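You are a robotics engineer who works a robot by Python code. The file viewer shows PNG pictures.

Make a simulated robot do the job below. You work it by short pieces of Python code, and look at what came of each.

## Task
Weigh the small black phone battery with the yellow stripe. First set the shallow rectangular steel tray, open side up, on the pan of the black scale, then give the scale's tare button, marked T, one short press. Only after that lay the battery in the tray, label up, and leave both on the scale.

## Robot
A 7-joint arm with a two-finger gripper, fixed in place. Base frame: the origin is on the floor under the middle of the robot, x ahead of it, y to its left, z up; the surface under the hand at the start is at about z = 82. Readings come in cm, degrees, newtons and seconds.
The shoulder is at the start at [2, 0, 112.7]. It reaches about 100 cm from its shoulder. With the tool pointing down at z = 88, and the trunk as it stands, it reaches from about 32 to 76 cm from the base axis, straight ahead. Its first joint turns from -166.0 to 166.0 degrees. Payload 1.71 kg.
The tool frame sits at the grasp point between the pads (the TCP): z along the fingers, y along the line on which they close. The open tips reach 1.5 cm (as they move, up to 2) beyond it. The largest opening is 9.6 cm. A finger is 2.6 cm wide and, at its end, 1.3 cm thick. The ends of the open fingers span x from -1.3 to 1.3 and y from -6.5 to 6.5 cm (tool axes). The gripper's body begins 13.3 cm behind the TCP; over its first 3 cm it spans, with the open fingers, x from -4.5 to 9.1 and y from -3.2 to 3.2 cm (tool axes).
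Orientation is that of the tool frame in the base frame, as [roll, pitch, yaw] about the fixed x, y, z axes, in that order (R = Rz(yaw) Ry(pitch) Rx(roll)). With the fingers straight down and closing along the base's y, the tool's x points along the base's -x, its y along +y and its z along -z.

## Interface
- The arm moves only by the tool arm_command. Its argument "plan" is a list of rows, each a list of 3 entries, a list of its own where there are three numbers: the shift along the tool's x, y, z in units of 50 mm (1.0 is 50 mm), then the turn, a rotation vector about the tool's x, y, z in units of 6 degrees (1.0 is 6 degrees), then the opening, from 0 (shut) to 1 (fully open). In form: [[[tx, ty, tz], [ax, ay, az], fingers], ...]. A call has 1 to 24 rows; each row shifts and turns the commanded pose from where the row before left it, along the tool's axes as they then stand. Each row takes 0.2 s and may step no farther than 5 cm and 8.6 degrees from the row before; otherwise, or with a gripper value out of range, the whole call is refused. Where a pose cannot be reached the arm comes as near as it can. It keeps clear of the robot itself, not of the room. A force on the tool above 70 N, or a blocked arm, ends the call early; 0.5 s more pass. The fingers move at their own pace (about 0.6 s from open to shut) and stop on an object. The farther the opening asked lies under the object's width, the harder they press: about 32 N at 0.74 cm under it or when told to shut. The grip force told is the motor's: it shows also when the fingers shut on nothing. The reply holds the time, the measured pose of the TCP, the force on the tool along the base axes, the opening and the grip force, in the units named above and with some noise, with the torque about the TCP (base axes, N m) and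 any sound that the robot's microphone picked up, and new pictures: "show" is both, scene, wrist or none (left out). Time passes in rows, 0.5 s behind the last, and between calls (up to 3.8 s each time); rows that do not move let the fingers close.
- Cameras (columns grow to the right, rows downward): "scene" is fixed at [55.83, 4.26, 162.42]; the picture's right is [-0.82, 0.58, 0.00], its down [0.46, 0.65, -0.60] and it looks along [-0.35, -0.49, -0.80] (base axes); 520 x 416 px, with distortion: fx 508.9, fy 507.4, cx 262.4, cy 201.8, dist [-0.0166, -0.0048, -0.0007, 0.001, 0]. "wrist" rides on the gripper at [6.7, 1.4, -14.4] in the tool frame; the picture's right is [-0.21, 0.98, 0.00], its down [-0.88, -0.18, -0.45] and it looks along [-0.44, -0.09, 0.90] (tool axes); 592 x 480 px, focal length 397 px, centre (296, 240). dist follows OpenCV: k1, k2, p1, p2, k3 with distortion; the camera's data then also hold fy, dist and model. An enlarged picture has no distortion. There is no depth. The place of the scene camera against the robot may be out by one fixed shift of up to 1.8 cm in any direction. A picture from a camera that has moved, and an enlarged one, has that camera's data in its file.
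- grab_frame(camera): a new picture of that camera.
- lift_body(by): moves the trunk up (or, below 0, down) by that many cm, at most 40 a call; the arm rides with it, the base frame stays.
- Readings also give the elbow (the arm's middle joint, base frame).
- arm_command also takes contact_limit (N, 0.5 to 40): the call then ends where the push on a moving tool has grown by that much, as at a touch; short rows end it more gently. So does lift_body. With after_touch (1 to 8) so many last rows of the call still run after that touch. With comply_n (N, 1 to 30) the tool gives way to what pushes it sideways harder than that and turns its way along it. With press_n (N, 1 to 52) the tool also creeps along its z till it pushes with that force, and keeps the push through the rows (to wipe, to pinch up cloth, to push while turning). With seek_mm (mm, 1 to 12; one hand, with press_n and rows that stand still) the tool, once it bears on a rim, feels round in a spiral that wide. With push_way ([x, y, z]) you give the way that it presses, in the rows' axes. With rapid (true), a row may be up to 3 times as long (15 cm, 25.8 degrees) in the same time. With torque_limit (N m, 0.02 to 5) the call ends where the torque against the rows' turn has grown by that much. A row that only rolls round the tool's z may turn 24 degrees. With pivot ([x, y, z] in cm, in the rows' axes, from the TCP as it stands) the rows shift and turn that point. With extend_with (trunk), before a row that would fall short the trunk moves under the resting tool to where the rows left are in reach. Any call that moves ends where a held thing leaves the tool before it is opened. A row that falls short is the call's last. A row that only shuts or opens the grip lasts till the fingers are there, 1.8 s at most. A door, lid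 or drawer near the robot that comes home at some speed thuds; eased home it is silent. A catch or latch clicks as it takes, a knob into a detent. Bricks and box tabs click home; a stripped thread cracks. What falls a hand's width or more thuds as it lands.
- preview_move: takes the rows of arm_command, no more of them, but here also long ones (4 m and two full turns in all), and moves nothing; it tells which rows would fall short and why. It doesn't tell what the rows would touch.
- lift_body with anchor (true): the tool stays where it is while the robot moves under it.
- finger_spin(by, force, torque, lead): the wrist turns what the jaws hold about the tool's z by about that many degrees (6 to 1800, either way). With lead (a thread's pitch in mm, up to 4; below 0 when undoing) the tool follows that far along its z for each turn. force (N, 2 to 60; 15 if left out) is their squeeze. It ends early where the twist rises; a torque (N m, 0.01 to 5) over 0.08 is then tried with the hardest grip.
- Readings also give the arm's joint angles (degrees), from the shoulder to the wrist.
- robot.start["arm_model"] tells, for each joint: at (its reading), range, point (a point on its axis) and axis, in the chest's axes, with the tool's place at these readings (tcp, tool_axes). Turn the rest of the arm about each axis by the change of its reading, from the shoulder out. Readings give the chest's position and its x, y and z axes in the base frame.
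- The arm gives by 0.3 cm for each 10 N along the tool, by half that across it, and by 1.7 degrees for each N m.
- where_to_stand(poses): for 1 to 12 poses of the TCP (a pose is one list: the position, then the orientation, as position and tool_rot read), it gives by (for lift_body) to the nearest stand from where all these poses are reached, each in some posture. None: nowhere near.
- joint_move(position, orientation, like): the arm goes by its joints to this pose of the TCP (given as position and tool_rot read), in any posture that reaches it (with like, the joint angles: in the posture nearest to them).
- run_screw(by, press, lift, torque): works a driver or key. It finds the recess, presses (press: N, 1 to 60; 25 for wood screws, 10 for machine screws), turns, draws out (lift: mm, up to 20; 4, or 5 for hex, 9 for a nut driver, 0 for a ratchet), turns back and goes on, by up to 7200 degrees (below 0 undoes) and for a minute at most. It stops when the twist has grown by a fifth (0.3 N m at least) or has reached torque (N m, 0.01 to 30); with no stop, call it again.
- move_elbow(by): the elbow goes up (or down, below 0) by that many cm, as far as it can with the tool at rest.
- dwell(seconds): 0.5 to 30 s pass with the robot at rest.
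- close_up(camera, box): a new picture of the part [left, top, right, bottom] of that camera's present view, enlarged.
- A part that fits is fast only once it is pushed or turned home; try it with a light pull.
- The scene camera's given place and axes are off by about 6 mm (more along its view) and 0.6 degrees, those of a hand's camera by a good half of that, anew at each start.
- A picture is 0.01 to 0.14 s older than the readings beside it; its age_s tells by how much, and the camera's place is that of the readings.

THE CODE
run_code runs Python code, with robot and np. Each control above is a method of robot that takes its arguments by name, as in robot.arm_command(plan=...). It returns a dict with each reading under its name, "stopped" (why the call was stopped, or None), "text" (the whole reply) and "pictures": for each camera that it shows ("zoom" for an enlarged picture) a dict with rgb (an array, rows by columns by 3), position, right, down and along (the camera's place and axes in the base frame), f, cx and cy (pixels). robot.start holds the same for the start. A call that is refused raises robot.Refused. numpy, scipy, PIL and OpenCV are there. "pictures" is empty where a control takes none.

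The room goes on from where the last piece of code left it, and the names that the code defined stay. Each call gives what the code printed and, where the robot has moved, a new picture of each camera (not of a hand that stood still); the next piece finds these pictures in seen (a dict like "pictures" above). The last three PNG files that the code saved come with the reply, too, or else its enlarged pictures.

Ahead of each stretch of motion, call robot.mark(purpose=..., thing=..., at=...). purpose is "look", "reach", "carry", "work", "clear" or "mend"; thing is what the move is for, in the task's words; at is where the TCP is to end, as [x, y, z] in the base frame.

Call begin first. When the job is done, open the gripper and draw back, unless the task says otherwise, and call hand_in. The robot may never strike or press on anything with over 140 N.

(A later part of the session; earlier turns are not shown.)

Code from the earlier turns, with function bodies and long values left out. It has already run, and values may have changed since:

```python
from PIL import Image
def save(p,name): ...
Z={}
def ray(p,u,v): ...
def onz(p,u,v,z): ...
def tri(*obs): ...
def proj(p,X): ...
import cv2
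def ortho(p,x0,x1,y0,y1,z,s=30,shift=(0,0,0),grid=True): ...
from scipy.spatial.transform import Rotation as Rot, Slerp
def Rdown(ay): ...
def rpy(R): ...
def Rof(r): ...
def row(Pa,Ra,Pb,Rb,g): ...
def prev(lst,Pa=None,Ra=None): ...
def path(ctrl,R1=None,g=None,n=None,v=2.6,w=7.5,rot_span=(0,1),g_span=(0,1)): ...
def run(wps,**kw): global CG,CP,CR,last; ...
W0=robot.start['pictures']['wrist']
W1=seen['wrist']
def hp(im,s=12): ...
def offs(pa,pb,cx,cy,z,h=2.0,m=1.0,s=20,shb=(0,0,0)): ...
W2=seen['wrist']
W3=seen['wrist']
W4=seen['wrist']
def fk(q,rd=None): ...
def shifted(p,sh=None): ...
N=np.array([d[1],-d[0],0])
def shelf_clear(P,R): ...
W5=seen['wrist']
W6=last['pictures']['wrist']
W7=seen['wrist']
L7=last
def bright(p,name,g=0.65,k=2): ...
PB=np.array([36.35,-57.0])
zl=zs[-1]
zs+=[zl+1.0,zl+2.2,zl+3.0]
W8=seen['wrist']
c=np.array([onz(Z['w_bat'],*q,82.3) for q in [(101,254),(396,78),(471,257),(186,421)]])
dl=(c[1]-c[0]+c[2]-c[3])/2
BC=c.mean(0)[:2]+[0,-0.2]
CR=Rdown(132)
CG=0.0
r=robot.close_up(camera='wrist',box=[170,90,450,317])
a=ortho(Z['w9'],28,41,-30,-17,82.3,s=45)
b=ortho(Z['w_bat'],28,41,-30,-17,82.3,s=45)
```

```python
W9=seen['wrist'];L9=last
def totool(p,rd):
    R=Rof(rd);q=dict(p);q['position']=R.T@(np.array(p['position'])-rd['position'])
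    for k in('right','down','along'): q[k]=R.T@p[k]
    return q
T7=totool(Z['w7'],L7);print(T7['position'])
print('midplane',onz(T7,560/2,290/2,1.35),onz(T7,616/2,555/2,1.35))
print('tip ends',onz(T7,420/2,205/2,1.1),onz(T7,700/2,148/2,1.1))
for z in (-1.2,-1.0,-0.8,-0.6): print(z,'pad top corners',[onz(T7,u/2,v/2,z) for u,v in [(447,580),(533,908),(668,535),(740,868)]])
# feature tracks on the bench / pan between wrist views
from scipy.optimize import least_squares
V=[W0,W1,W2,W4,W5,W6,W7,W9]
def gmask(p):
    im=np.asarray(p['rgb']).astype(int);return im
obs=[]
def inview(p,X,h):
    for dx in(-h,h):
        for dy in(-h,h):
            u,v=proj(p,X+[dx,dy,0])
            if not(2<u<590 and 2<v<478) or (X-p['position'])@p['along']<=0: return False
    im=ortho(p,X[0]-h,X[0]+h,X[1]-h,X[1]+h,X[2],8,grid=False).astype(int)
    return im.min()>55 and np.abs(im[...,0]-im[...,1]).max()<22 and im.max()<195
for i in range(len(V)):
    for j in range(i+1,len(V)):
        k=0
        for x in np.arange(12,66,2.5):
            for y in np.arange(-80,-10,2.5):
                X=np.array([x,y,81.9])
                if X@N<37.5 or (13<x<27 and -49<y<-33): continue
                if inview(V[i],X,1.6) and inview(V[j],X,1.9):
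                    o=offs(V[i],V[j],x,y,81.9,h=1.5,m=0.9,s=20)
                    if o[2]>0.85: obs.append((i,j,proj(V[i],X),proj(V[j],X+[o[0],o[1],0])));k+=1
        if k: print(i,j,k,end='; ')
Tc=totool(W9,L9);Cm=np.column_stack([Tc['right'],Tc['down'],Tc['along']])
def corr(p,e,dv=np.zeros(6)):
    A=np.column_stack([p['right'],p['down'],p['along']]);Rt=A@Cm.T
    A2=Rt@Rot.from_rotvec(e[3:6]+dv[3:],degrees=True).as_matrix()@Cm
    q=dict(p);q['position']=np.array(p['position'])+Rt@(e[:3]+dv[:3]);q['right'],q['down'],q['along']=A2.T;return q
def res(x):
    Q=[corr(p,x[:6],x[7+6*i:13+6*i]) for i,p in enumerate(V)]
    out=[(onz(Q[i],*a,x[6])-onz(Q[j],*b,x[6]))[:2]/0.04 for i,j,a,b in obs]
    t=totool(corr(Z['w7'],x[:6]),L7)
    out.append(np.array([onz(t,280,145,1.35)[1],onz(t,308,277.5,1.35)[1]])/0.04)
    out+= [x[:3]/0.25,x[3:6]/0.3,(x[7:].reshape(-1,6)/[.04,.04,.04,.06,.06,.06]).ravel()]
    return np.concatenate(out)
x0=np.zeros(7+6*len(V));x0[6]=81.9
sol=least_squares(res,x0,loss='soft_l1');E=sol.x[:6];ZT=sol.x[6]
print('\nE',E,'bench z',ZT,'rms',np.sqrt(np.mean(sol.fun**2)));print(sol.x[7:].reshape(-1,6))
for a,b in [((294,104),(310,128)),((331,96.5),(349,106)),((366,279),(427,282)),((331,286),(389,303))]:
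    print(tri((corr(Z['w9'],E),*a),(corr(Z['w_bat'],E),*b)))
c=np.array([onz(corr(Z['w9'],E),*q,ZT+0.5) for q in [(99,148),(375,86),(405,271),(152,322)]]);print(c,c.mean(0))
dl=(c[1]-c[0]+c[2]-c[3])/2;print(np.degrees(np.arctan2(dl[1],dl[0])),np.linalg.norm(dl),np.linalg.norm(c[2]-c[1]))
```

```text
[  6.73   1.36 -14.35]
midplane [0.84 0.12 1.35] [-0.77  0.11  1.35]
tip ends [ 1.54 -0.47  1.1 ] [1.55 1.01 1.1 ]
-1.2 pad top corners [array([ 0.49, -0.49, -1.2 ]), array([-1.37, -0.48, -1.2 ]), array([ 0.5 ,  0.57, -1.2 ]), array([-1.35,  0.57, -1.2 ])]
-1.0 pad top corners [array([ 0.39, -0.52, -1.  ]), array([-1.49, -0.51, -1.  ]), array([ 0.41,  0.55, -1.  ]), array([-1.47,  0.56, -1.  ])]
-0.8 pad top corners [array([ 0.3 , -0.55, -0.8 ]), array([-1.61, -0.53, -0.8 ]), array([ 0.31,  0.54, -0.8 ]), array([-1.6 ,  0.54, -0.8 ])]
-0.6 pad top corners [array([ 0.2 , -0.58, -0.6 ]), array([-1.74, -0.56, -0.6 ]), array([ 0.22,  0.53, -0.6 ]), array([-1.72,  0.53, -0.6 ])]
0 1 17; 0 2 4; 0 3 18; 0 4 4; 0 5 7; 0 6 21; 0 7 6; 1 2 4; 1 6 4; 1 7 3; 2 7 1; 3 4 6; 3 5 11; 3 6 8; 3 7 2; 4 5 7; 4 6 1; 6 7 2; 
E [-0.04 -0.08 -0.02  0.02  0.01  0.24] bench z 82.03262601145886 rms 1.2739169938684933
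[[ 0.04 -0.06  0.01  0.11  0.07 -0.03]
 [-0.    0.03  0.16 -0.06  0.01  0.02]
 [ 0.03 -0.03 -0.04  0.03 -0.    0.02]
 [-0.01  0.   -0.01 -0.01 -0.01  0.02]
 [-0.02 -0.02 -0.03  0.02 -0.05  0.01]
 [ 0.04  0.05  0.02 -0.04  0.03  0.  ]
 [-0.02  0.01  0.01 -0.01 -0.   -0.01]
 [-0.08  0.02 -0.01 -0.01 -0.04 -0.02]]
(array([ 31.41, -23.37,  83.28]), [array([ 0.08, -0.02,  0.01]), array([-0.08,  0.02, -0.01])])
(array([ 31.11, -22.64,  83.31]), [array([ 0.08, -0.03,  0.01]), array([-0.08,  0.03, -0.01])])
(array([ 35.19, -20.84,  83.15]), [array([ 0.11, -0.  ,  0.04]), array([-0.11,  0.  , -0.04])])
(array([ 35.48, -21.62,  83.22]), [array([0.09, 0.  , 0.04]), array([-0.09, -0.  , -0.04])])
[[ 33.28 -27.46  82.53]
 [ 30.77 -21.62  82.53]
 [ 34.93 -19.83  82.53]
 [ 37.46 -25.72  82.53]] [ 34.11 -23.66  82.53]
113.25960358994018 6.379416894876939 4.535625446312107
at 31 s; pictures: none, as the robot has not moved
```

```python
BC=np.array([34.10,-23.74])
robot.mark(purpose='reach',thing='small black phone battery with the yellow stripe',at=[34.1,-23.7,83.75])
wp=path([[*BC,86.2],[*BC,84.2]],Rdown(113.2),0.78,n=6,g_span=(0,0.05))[:-1]
wp+=[(np.array([*BC,z]),Rdown(113.2),0.78) for z in np.arange(84.15,83.25,-0.1)]
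run(wp,contact_limit=1.8);
r=robot.close_up(camera='wrist',box=[150,90,450,333]); Z['w10']=r['pictures']['zoom']; save(Z['w10'],'w1.png')
r=robot.close_up(camera='scene',box=[220,280,310,352]); Z['s10']=r['pictures']['zoom']; save(Z['s10'],'s1.png')
```

```text
t: 34.0
position: [34.2, -23.75, 83.78]
tool_rot: [-180.0, -0.1, -157.2]
wrist_force: [-0.2, -0.2, 0.9]
wrist_torque: [-0.01, 0.0, 0.0]
finger_gap: 7.51
finger_force: 0.1
joint angles: [40.6, 37.7, 3.0, 130.2, -6.6, 11.5, -54.5]
elbow: [23.34, -17.85, 142.16]
joints allow a turn about the tool's z of: [300.0, -180.0]
trunk travel left (down, up): [-20.6, 17.9]
chest position: [1.85, -0.06, 112.63]
chest axes: [[0.9999, 0.0, -0.0166], [0.0, 1.0, 0.0001], [0.0166, -0.0001, 0.9999]]
stops so far: 1
stopped in row 11: the force on the tool changed by as much as was asked; the commanded pose now lies on the row's line, as far along as the tool got
stopped stopped in row 11: the force on the tool changed by as much as was asked; the commanded pose now lies on the row's line, as far along as the tool got cmd [ 34.2  -23.75  83.78]
at 34 s; pictures: scene, wrist, w1.png, s1.png
```

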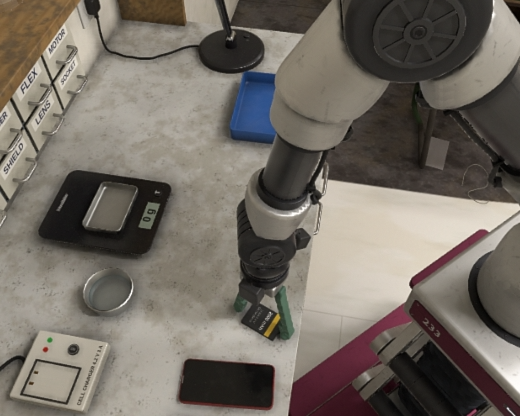

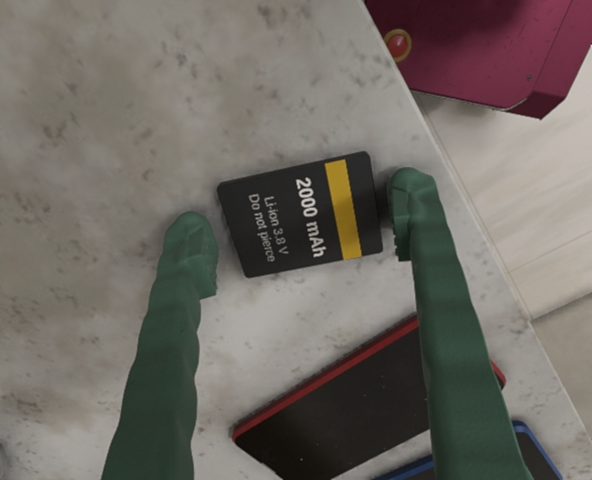

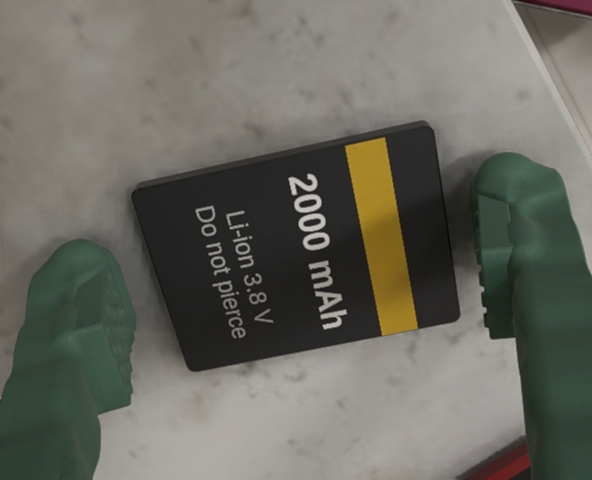

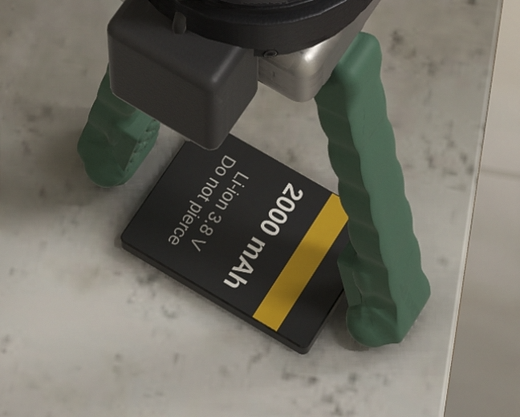

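```python
L10=last
t=totool(corr(Z['w10'],E),L10);c=np.array([onz(t,*q,1.3) for q in [(131,190),(434,125),(461,320),(189,373)]]);print(c,c.mean(0))
CP=np.array([*BC,83.76]);CR=Rdown(113.2)
P=CP+[0,0,0.08]
robot.mark(purpose='reach',thing='small black phone battery with the yellow stripe',at=[34.1,-23.7,83.8])
run([(P,CR,0.73),(P,CR,0.68),(P,CR,0.63),(P,CR,0.595),(P,CR,0.595),(P,CR,0.595)]);
r=robot.close_up(camera='wrist',box=[150,90,450,333]); Z['w11']=r['pictures']['zoom']; save(Z['w11'],'w1.png')
r=robot.close_up(camera='scene',box=[220,280,310,352]); Z['s11']=r['pictures']['zoom']; save(Z['s11'],'s1.png')
ims=[ortho(corr(p,E),38,54,-66,-50,85.05,s=35) for p in (W6,W8)]
Image.fromarray(np.hstack(ims)).save('o1.png')
```

```text
[[ 2.18 -3.1   1.3 ]
 [ 2.22  3.29  1.3 ]
 [-2.35  3.32  1.3 ]
 [-2.43 -3.1   1.3 ]] [-0.1  0.1  1.3]
t: 36.0
position: [34.26, -23.71, 84.31]
tool_rot: [179.9, 0.0, -157.1]
wrist_force: [-0.8, -1.2, 12.1]
mean force: [0.13, -0.69, 8.2]
wrist_torque: [0.33, 0.18, 0.02]
finger_gap: 5.92
finger_force: 9.8
joint angles: [40.9, 37.1, 3.5, 130.0, -6.5, 12.4, -54.7]
elbow: [22.89, -17.69, 142.53]
joints allow a turn about the tool's z of: [300.0, -180.0]
trunk travel left (down, up): [-20.6, 17.9]
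chest position: [1.81, -0.04, 112.63]
chest axes: [[0.9999, 0.0, -0.0162], [0.0, 1.0, -0.0001], [0.0162, 0.0001, 0.9999]]
stops so far: 1
stopped None cmd [ 34.1  -23.74  83.84]
at 36 s; pictures: scene, wrist, w1.png, s1.png, o1.png
```

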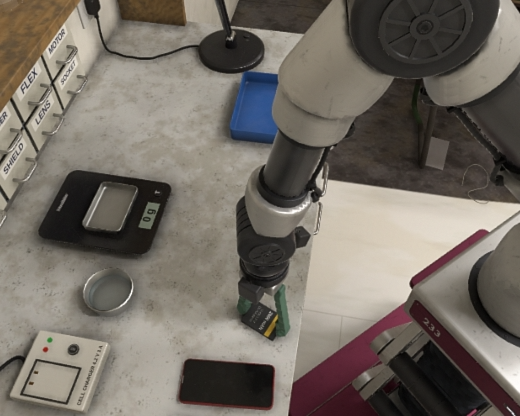

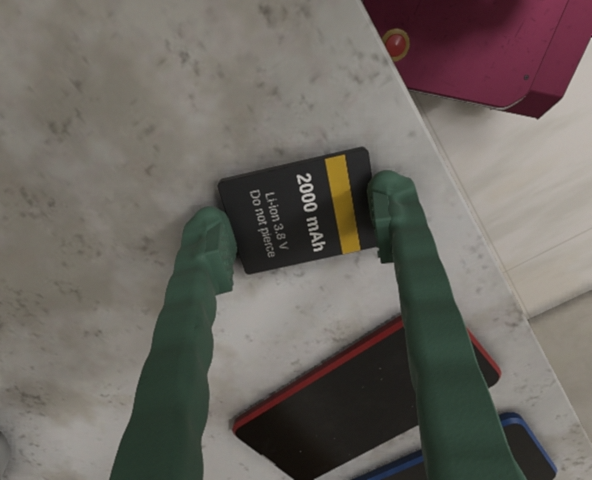

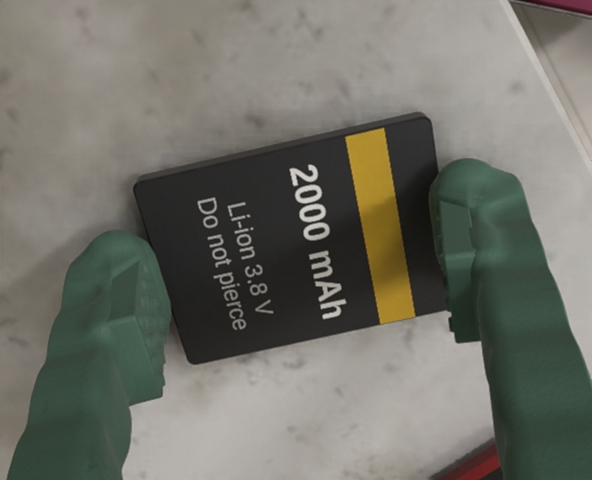

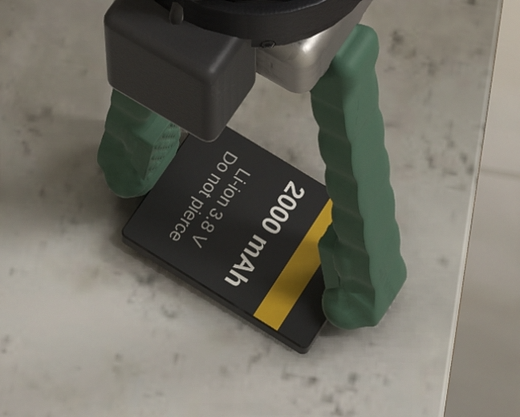

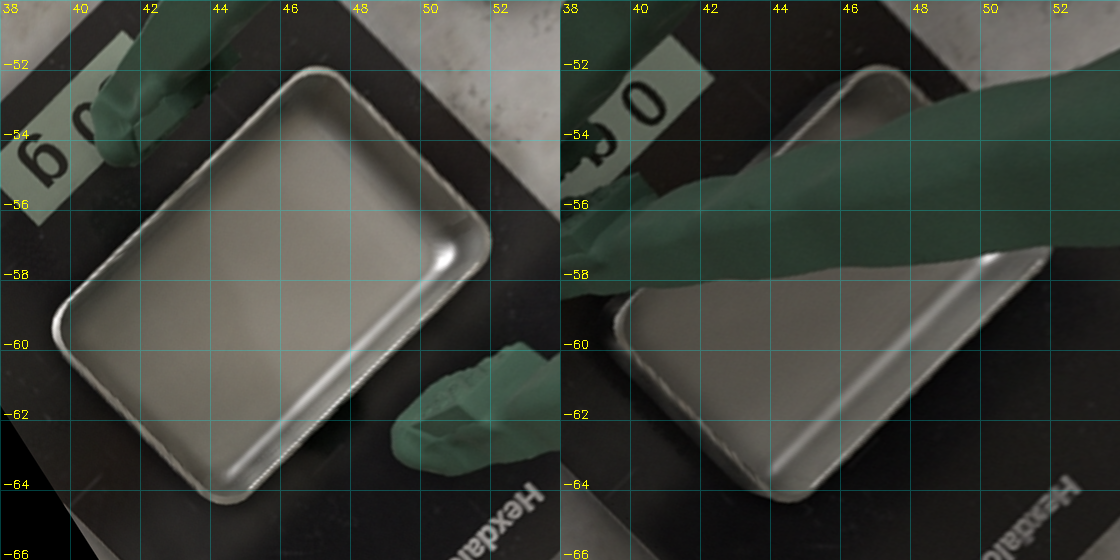

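```python
L11=last
r=robot.close_up(camera='wrist',box=[330,150,450,270]); bright(r['pictures']['zoom'],'w1.png',k=1.6)
r=robot.close_up(camera='wrist',box=[160,175,280,295]); bright(r['pictures']['zoom'],'w2.png',k=1.6)
r=robot.close_up(camera='scene',box=[230,290,298,344]); bright(r['pictures']['zoom'],'s1.png')
def stripe(p):
    im=np.asarray(p['rgb']).astype(int);m=((im[...,0]-im[...,2])>55)&((im[...,1]-im[...,2])>40)
    cs,_=cv2.findContours(m.astype(np.uint8),cv2.RETR_EXTERNAL,cv2.CHAIN_APPROX_NONE);c=max(cs,key=cv2.contourArea)
    return cv2.approxPolyDP(c,6,True).reshape(-1,2)
print(stripe(Z['w10']),stripe(Z['w11']))
```

```text
[[382 137]
 [345 149]
 [384 335]
 [417 325]] [[380 128]
 [345 140]
 [384 323]
 [414 310]]
at 36 s; pictures: w1.png, w2.png, s1.png
```

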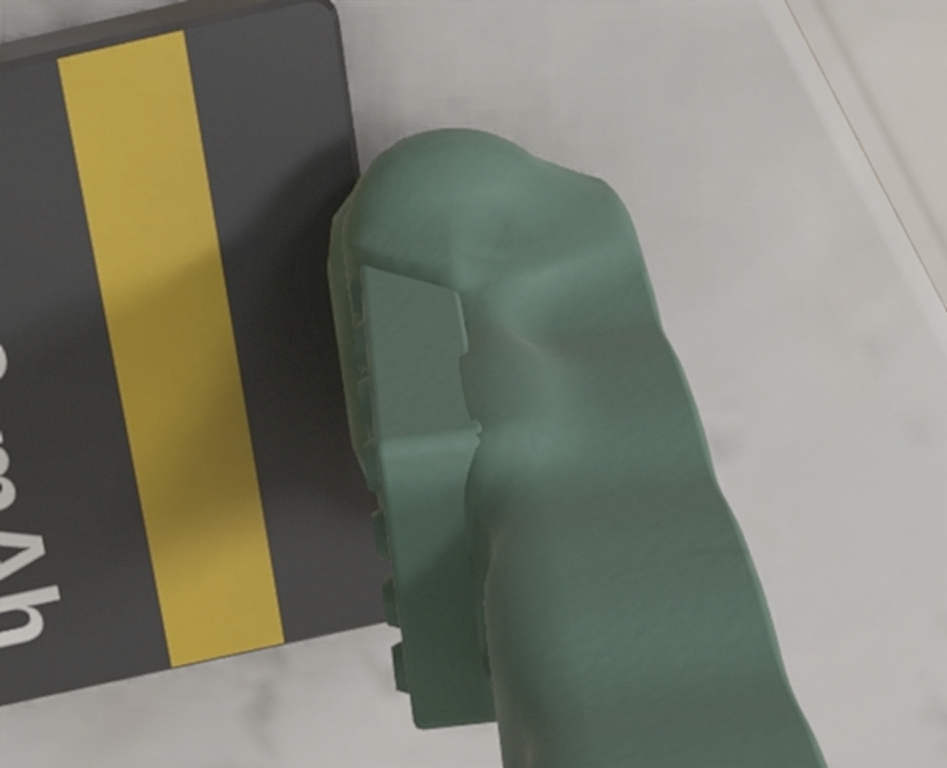

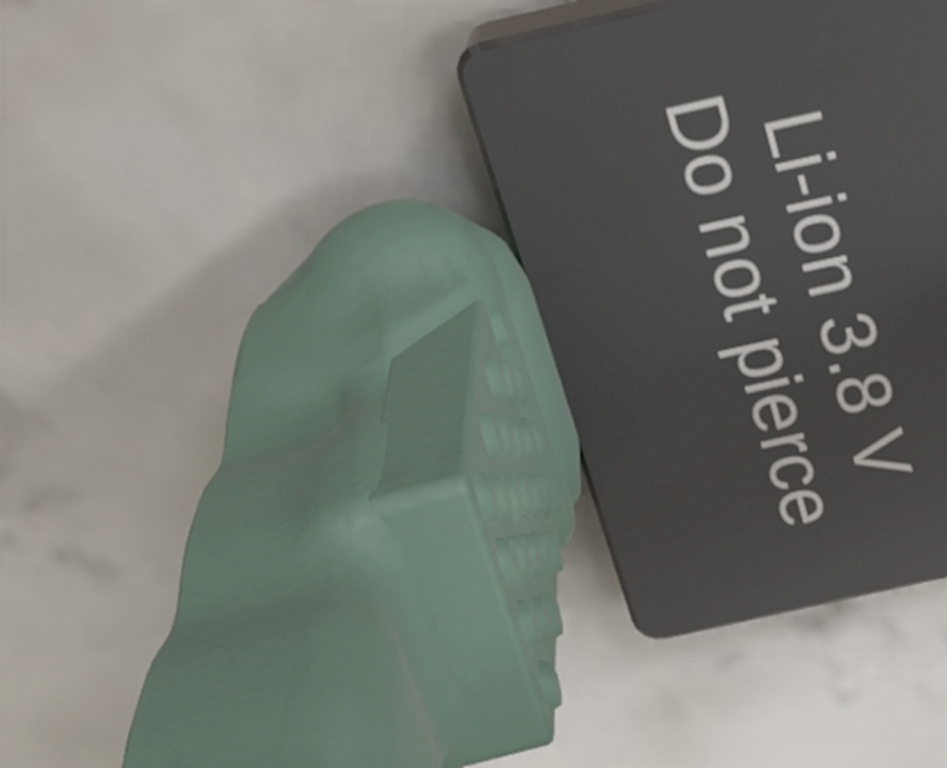

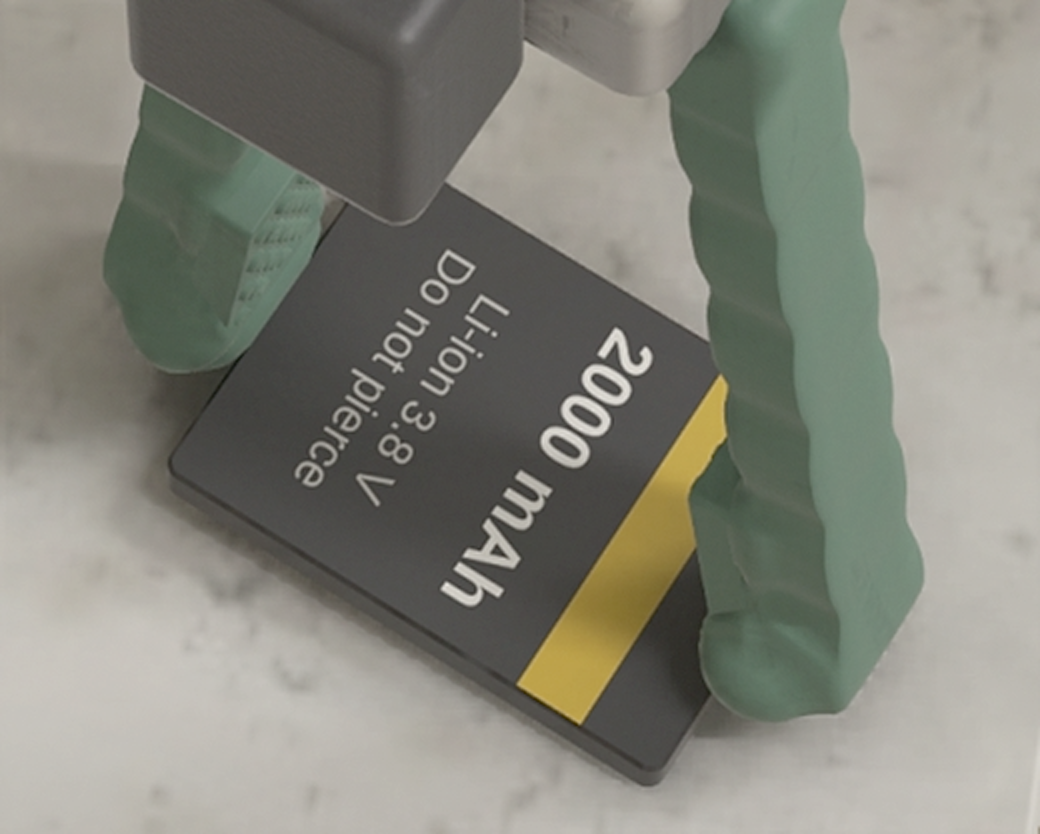

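```python
from scipy.ndimage import map_coordinates
def edge(p,a,b,w=5,n=30,t0=0.1,t1=0.9):
    g=cv2.cvtColor(np.asarray(p['rgb']).astype(np.uint8),cv2.COLOR_RGB2GRAY).astype(float)
    g=np.asarray(p['rgb']).astype(float)[...,2]
    a,b=np.array(a,float),np.array(b,float);d=(b-a)/np.linalg.norm(b-a);nn=np.array([-d[1],d[0]]);pts=[]
    s=np.arange(-w,w+.01,0.1)
    for t in np.linspace(t0,t1,n):
        c=a+(b-a)*t;pr=map_coordinates(g,[c[1]+s*nn[1],c[0]+s*nn[0]],order=1);gr=np.abs(np.gradient(pr));gr=np.maximum(gr-0.4*gr.max(),0)
        pts.append(c+nn*(gr@s)/gr.sum())
    return np.array(pts)
def fitrect(t,edges,z0=1.3,L=6.38):
    def f(x):
        R=Rot.from_rotvec(x[3:6],degrees=True).as_matrix();out=[]
        for k,pts in enumerate(edges):
            for u,v in pts:
                o,d=ray(t,u,v);o=R.T@(o-x[:3]);d=R.T@d
                zz=0.45 if k==0 else 0.05
                q=o+d*(zz-o[2])/d[2]
                out.append([q[0]-x[6]/2,q[1]-L/2,q[0]+x[6]/2,q[1]+L/2][k])
        return np.array(out)
    s=least_squares(f,[0,0,z0,0,0,0,4.55],loss='soft_l1',f_scale=0.01);return s.x,np.std(s.fun)
for nm,rd,cs,z0 in [('w10',L10,[(134,184),(432,119),(461,320),(189,373),(131,190),(434,125)],1.3),('w9',L9,[(101,143),(373,81),(405,271),(152,322),(99,148),(375,86)],4.4)]:
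    p=Z[nm];ed=[edge(p,cs[0],cs[1]),edge(p,cs[5],cs[2]),edge(p,cs[2],cs[3]),edge(p,cs[3],cs[4])]
    x,sd=fitrect(totool(corr(p,E),rd),ed,z0);print(nm,np.round(x,3).tolist(),round(sd,4))
def gray(p): return cv2.cvtColor(np.asarray(p['rgb']).astype(np.uint8),cv2.COLOR_RGB2GRAY)
Image.fromarray(np.hstack([cv2.resize(np.asarray(p['rgb']).astype(np.uint8)[280:360,220:300],None,fx=5,fy=5,interpolation=cv2.INTER_CUBIC) for p in (W3,W4,W5)])).save('o1.png')
```

```text
w10 [-0.027, 0.082, 1.133, -0.228, -0.29, -0.595, 4.587] 0.005
w9 [0.472, -0.389, 4.298, -0.181, -0.078, -0.544, 4.563] 0.01
at 36 s; pictures: o1.png
```

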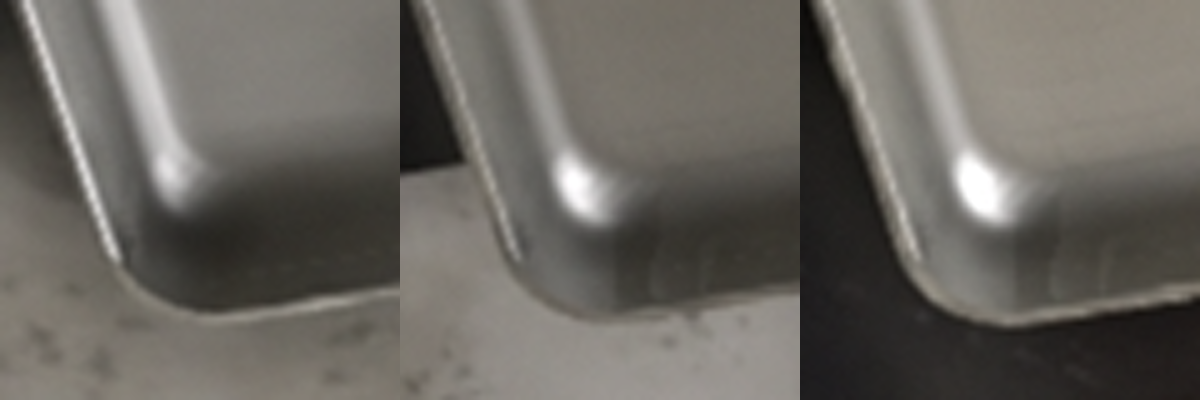

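```python
robot.mark(purpose='mend',thing='small black phone battery with the yellow stripe',at=[34.1,-23.7,83.75])
P=CP.copy();Q=np.array([34.07,-23.68,83.42])
run([(P,CR,0.66),(P,CR,0.72),(np.r_[Q[:2],83.8],CR,0.72),(np.r_[Q[:2],83.6],CR,0.72),(Q,CR,0.72),(Q,CR,0.72),(Q,CR,0.72)]);
L12=last
r=robot.close_up(camera='wrist',box=[150,90,450,333]); Z['w12']=r['pictures']['zoom']; bright(Z['w12'],'w1.png',k=1.6)
r=robot.close_up(camera='scene',box=[230,290,298,344]); bright(r['pictures']['zoom'],'s1.png')
```

```text
t: 38.7
position: [34.19, -23.68, 83.82]
tool_rot: [-180.0, -0.1, -157.1]
wrist_force: [-2.3, 1.2, 8.5]
mean force: [-1.36, 0.36, 8.92]
wrist_torque: [0.11, 0.08, 0.01]
finger_gap: 6.94
finger_force: 0.3
joint angles: [40.3, 37.7, 3.1, 130.1, -6.7, 11.6, -54.2]
elbow: [23.08, -17.7, 142.33]
joints allow a turn about the tool's z of: [300.0, -180.0]
trunk travel left (down, up): [-20.6, 17.9]
chest position: [1.81, -0.03, 112.63]
chest axes: [[0.9999, 0.0, -0.0162], [0.0, 1.0, -0.0002], [0.0162, 0.0002, 0.9999]]
stops so far: 1
stopped None cmd [ 34.07 -23.68  83.42]
at 39 s; pictures: scene, wrist, w1.png, s1.png
```

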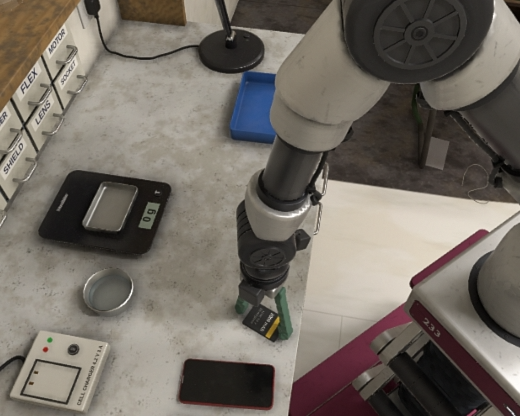

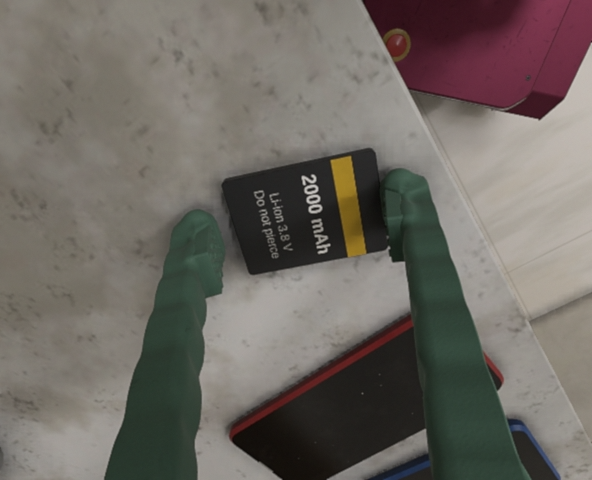

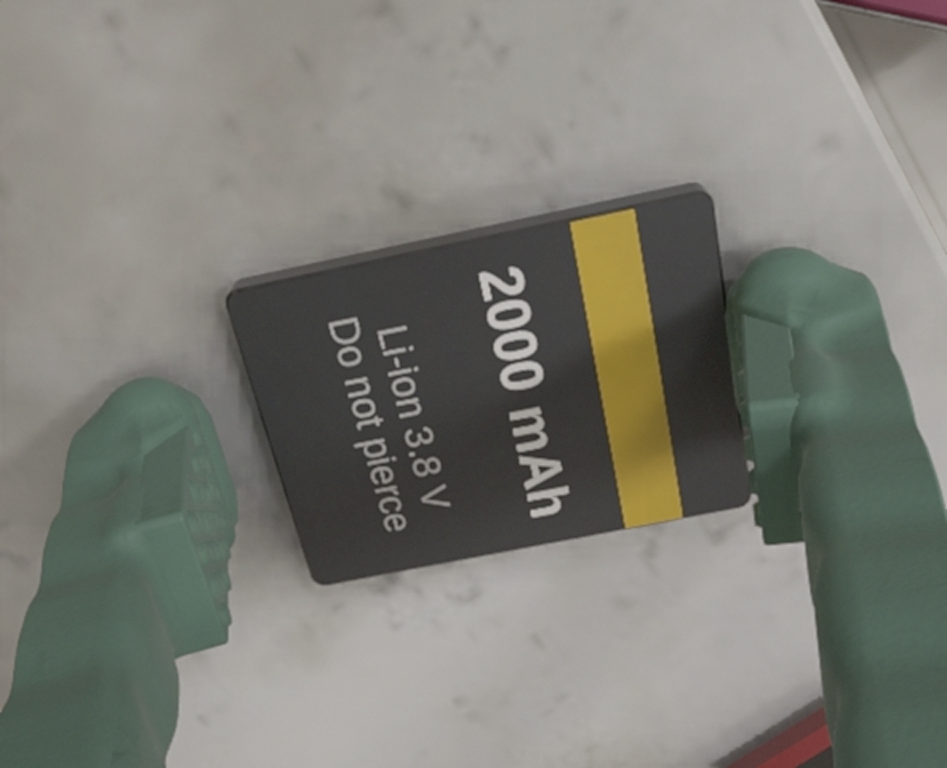

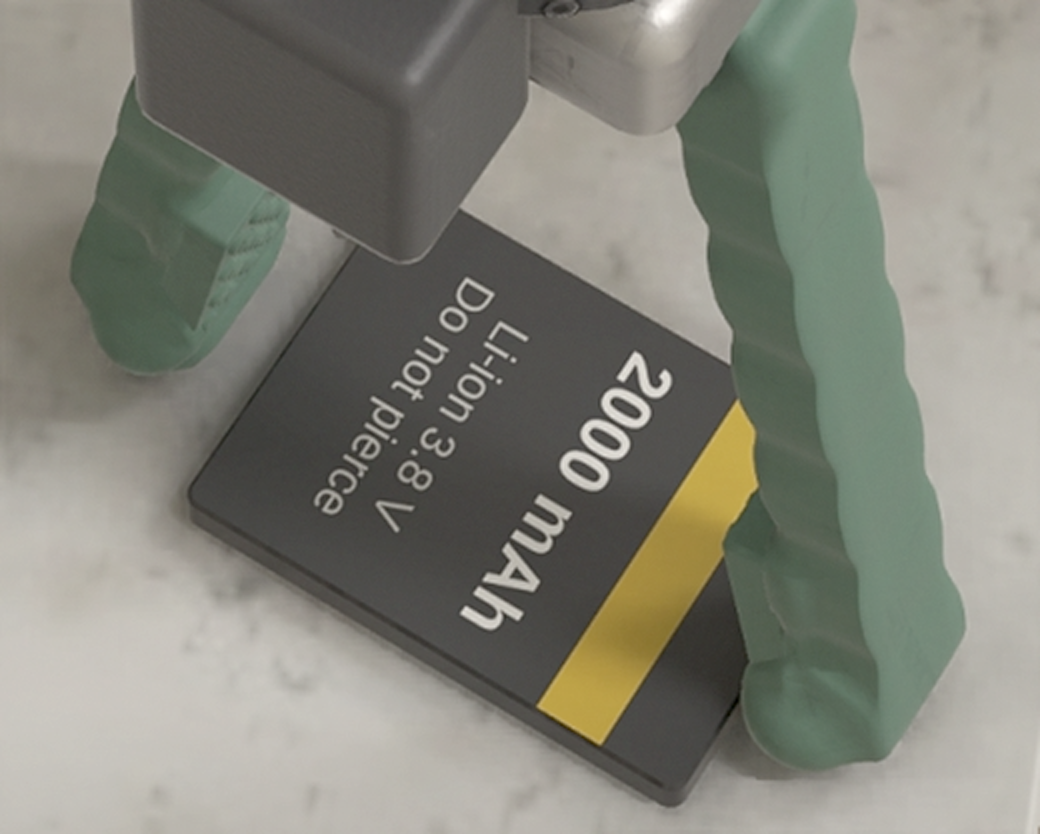

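```python
robot.mark(purpose='mend',thing='small black phone battery with the yellow stripe',at=[34.05,-23.45,83.8])
P=CP.copy();y=CR[:,1]
Q=P+0.25*y+[0.05,0.02,0]
run([(P+0.13*y,CR,0.686),(Q,CR,0.652),(Q,CR,0.618),(Q,CR,0.618),(Q,CR,0.618)]);
L13=last
r=robot.close_up(camera='wrist',box=[150,90,450,333]); Z['w13']=r['pictures']['zoom']; bright(Z['w13'],'w1.png',k=1.6)
r=robot.close_up(camera='scene',box=[230,290,298,344]); bright(r['pictures']['zoom'],'s1.png')
```

```text
t: 39.8
position: [34.36, -23.54, 83.81]
tool_rot: [179.8, 0.3, -157.1]
wrist_force: [0.9, -2.4, 13.5]
mean force: [0.67, -2.78, 13.71]
wrist_torque: [0.35, 0.21, 0.02]
finger_gap: 6.19
finger_force: 8.8
joint angles: [41.0, 37.5, 3.7, 130.3, -6.7, 11.5, -54.5]
elbow: [22.92, -18.07, 142.19]
joints allow a turn about the tool's z of: [300.0, -180.0]
trunk travel left (down, up): [-20.6, 17.9]
chest position: [1.81, -0.05, 112.63]
chest axes: [[0.9999, 0.0, -0.0161], [0.0, 1.0, -0.0001], [0.0161, 0.0001, 0.9999]]
stops so far: 1
stopped None cmd [ 34.02 -23.43  83.42]
at 40 s; pictures: scene, wrist, w1.png, s1.png
```

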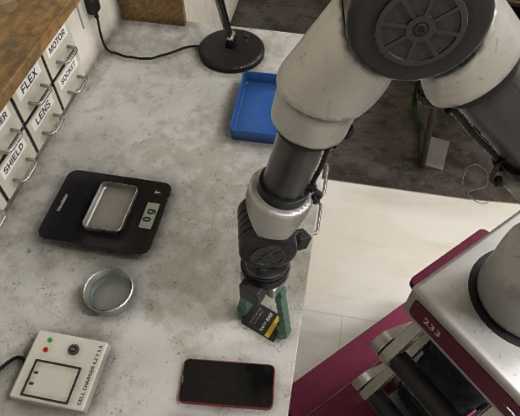

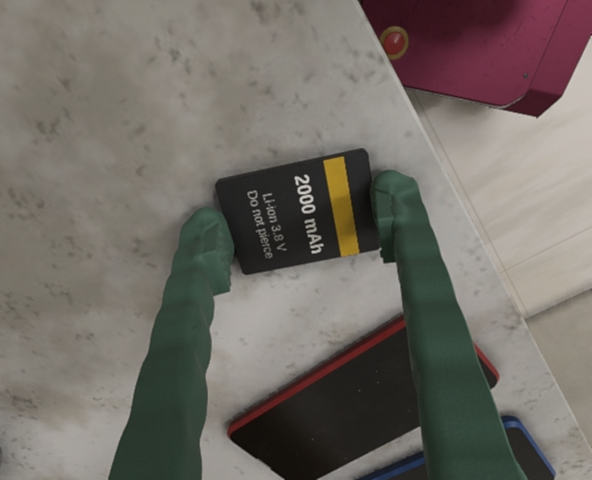

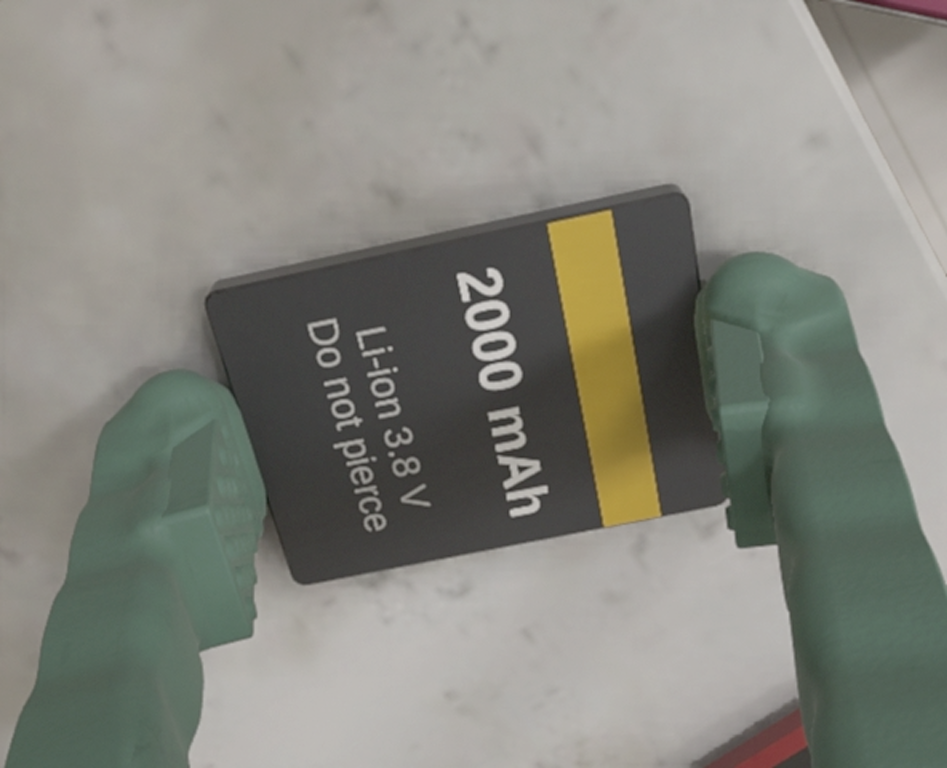

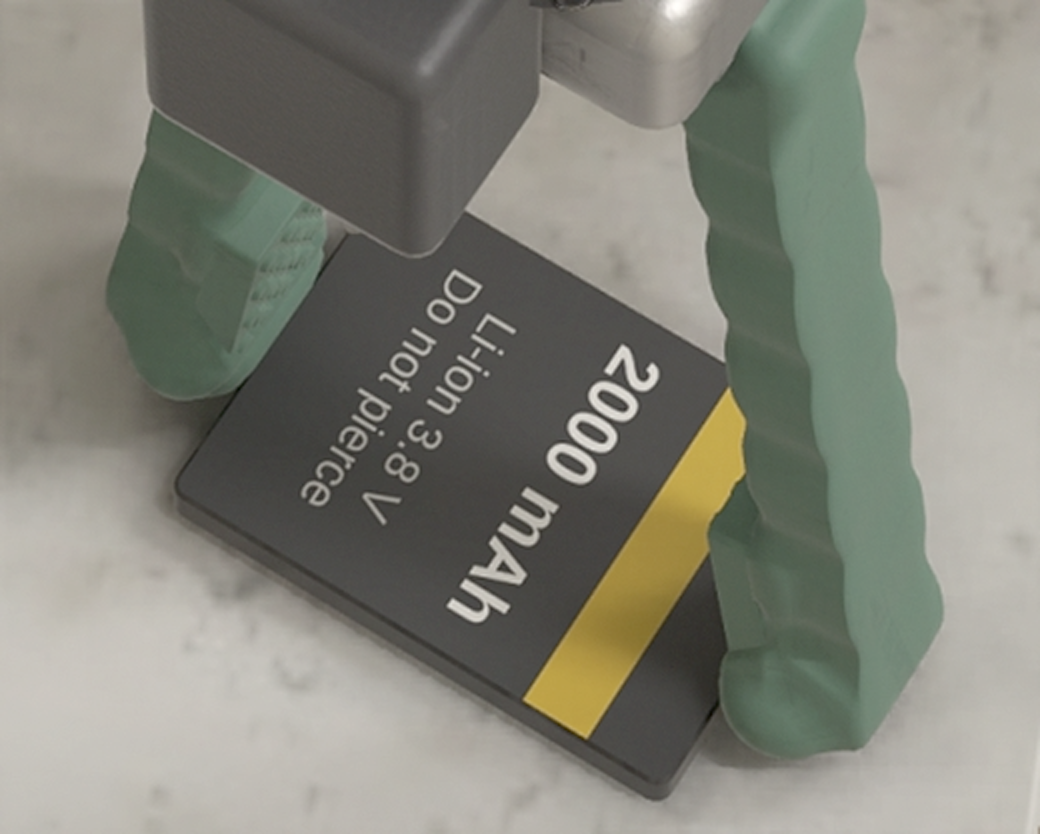

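```python
robot.mark(purpose='carry',thing='small black phone battery with the yellow stripe',at=[45.7,-58.15,85.7])
P=CP.copy()
run([(P+[0,0,dz],CR,CG) for dz in (0.2,0.45,0.75,1.1,1.45,1.6)]);
L14=last
r=robot.close_up(camera='wrist',box=[150,90,450,333]); Z['w14']=r['pictures']['zoom']; bright(Z['w14'],'w1.png',k=1.6)
r=robot.close_up(camera='scene',box=[230,290,298,344]); bright(r['pictures']['zoom'],'s1.png')
```

```text
t: 41.2
position: [34.2, -23.46, 84.98]
tool_rot: [-179.6, 0.3, -157.1]
wrist_force: [0.4, -0.2, -0.9]
wrist_torque: [0.01, -0.01, 0.03]
finger_gap: 5.86
finger_force: 0.1
joint angles: [40.9, 35.4, 3.6, 131.1, -6.6, 12.3, -54.4]
elbow: [22.26, -17.07, 143.19]
joints allow a turn about the tool's z of: [300.0, -180.0]
trunk travel left (down, up): [-20.6, 17.9]
chest position: [1.85, -0.06, 112.63]
chest axes: [[0.9999, 0.0, -0.0166], [0.0, 1.0, 0.0], [0.0166, 0.0, 0.9999]]
stops so far: 1
stopped in row 6: the held thing left the tool; the commanded pose is now the measured one
stopped stopped in row 6: the held thing left the tool; the commanded pose is now the measured one cmd [ 34.2  -23.46  84.98]
at 41 s; pictures: scene, wrist, w1.png, s1.png
```

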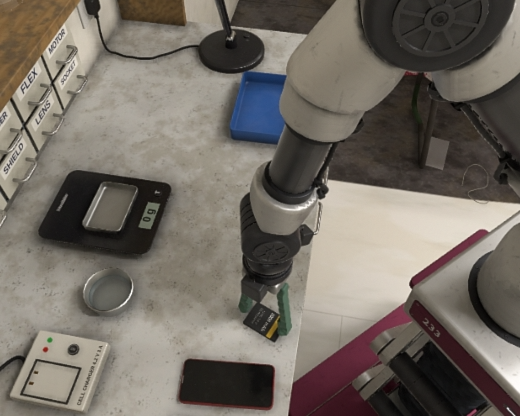

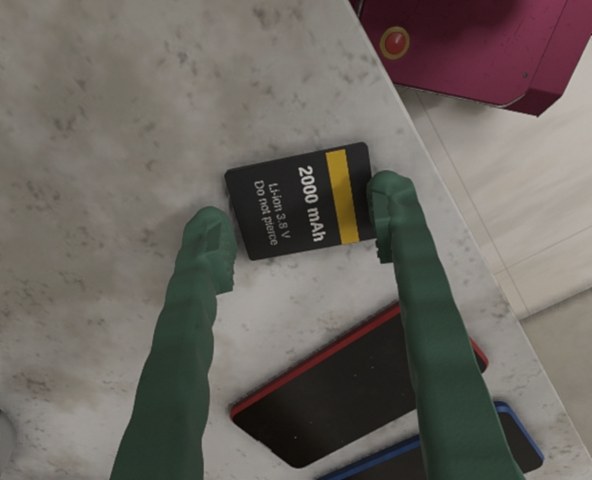

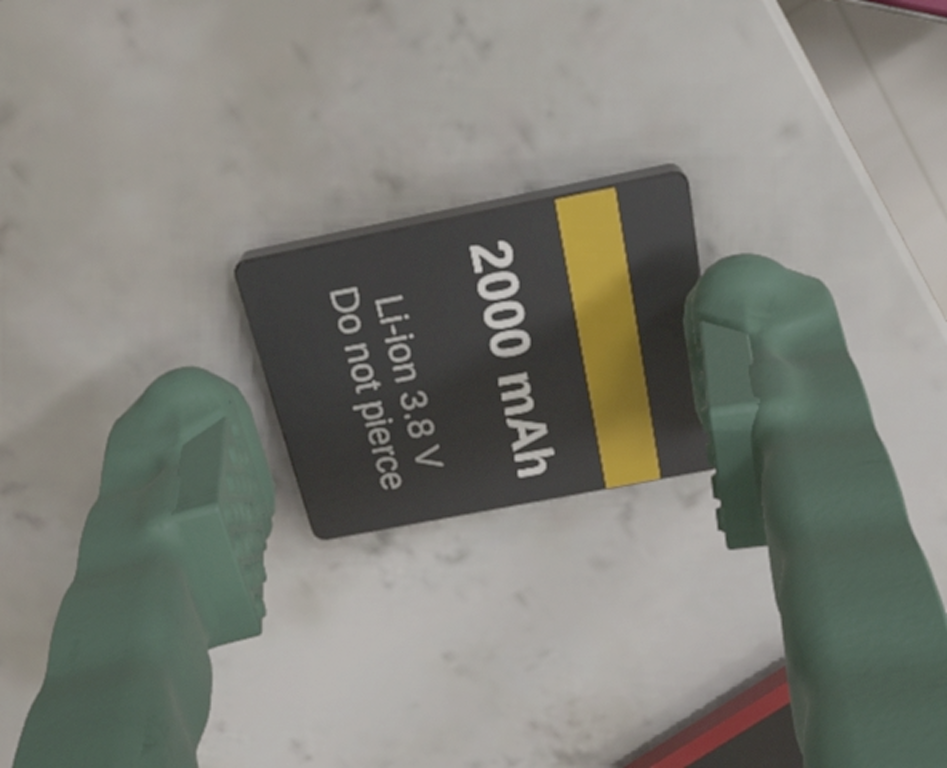

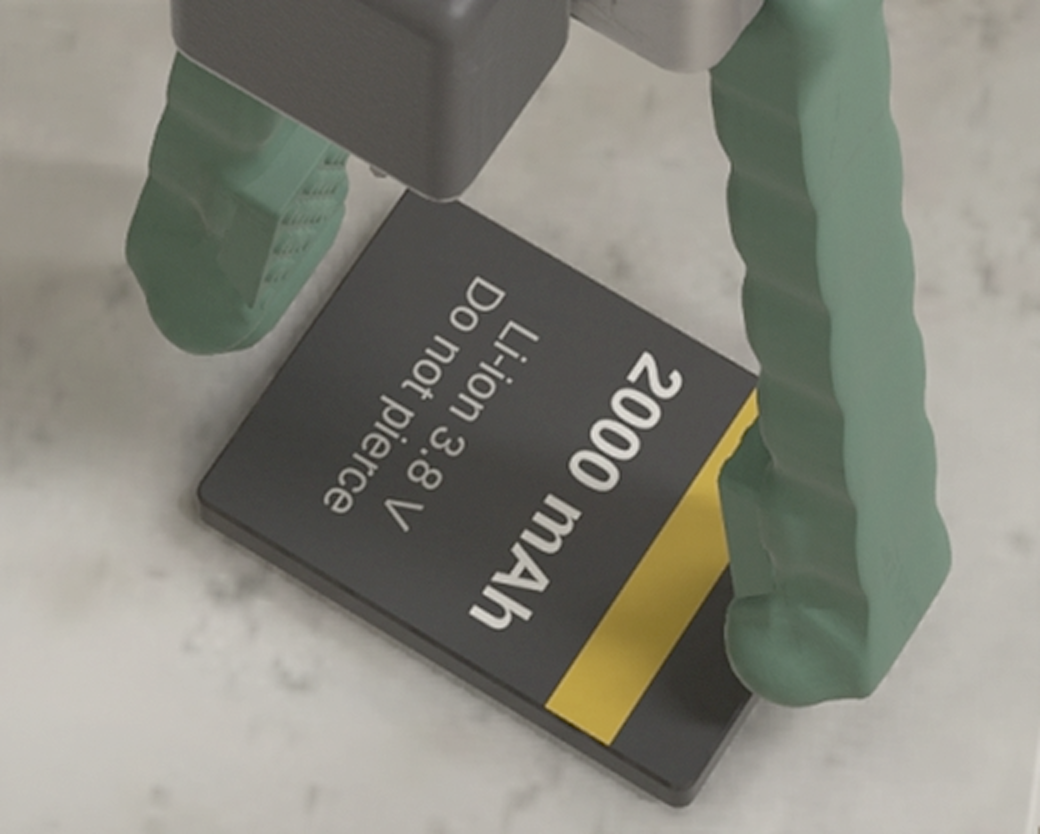

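```python
W14=seen['wrist']
def benchmask(p):
    im=np.asarray(p['rgb']).astype(int);m=(im.min(2)>85)&(np.abs(im[...,0]-im[...,1])<14)
    m=m.astype(np.uint8);cv2.fillPoly(m,[np.array([[480,0],[592,0],[592,200]])],0)
    return cv2.erode(m,np.ones((25,25),np.uint8))
def relpose(pa,pb,zt=1.8):
    A=hp(np.asarray(pa['rgb']).astype(np.uint8),8);B=hp(np.asarray(pb['rgb']).astype(np.uint8),8)
    ma,mb=benchmask(pa),benchmask(pb)
    A8=np.clip(A*8+128,0,255).astype(np.uint8);B8=np.clip(B*8+128,0,255).astype(np.uint8)
    p0=cv2.goodFeaturesToTrack(A8,150,0.01,10,mask=cv2.erode(ma,np.ones((21,21),np.uint8)),blockSize=9).reshape(-1,2)
    P0_,P1_=[],[]
    for u,v in p0.astype(int):
        h=11;m=32
        if u<h or v<h or u>591-h or v>479-h: continue
        x0_,y0_=max(u-h-m,0),max(v-h-m,0)
        M=cv2.matchTemplate(B[y0_:v+h+m+1,x0_:u+h+m+1],A[v-h:v+h+1,u-h:u+h+1],cv2.TM_CCOEFF_NORMED);_,mx,_,(i,j)=cv2.minMaxLoc(M)
        if mx>0.9 and 0<i<M.shape[1]-1 and 0<j<M.shape[0]-1:
            di=0.5*(M[j,i-1]-M[j,i+1])/(M[j,i-1]-2*M[j,i]+M[j,i+1]);dj=0.5*(M[j-1,i]-M[j+1,i])/(M[j-1,i]-2*M[j,i]+M[j+1,i])
            P0_.append((u,v));P1_.append((x0_+h+i+di,y0_+h+j+dj))
    t=totool(corr(Z['w10'],E),L10);X=np.array([onz(t,*q,zt) for q in P0_])
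    def f(x):
        R=Rot.from_rotvec(x[3:],degrees=True).as_matrix();return np.concatenate([proj(t,R.T@(q-x[:3]))-b for q,b in zip(X,P1_)])
    s=least_squares(f,np.zeros(6),loss='cauchy',f_scale=3);s=least_squares(f,s.x,loss='cauchy',f_scale=0.3);return np.round(s.x,2).tolist(),len(X),np.median(np.abs(s.fun))
for k in ('w11','w12','w13','w14'): print(k,relpose(Z['w10'],Z[k]))
r=robot.close_up(camera='scene',box=[268,314,298,338]); Z['tipA']=r['pictures']['zoom'];bright(Z['tipA'],'s1.png',g=0.6)
r=robot.close_up(camera='scene',box=[232,294,262,318]); Z['tipB']=r['pictures']['zoom'];bright(Z['tipB'],'s2.png',g=0.6)
r=robot.close_up(camera='wrist',box=[160,195,270,300]); Z['tipC']=r['pictures']['zoom'];
im=np.asarray(Z['tipC']['rgb']).astype(float);Image.fromarray(cv2.resize(np.clip((im-15)*3,0,255).astype(np.uint8),None,fx=2,fy=2)).save('w1.png')
```

```text
w11 ([-0.07, -0.02, -0.49, -0.54, 0.05, -0.08], 79, np.float64(0.19098112102510356))
w12 ([-0.14, 0.1, -0.02, -0.03, 0.07, -0.1], 82, np.float64(0.16238683347955885))
w13 ([-0.18, 0.22, -0.12, -0.27, -0.32, -0.16], 82, np.float64(0.1864128061496615))
w14 ([-0.05, 0.32, -1.36, 0.25, -0.38, -0.13], 69, np.float64(0.24442653957606808))
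at 41 s; pictures: s1.png, s2.png, w1.png
```

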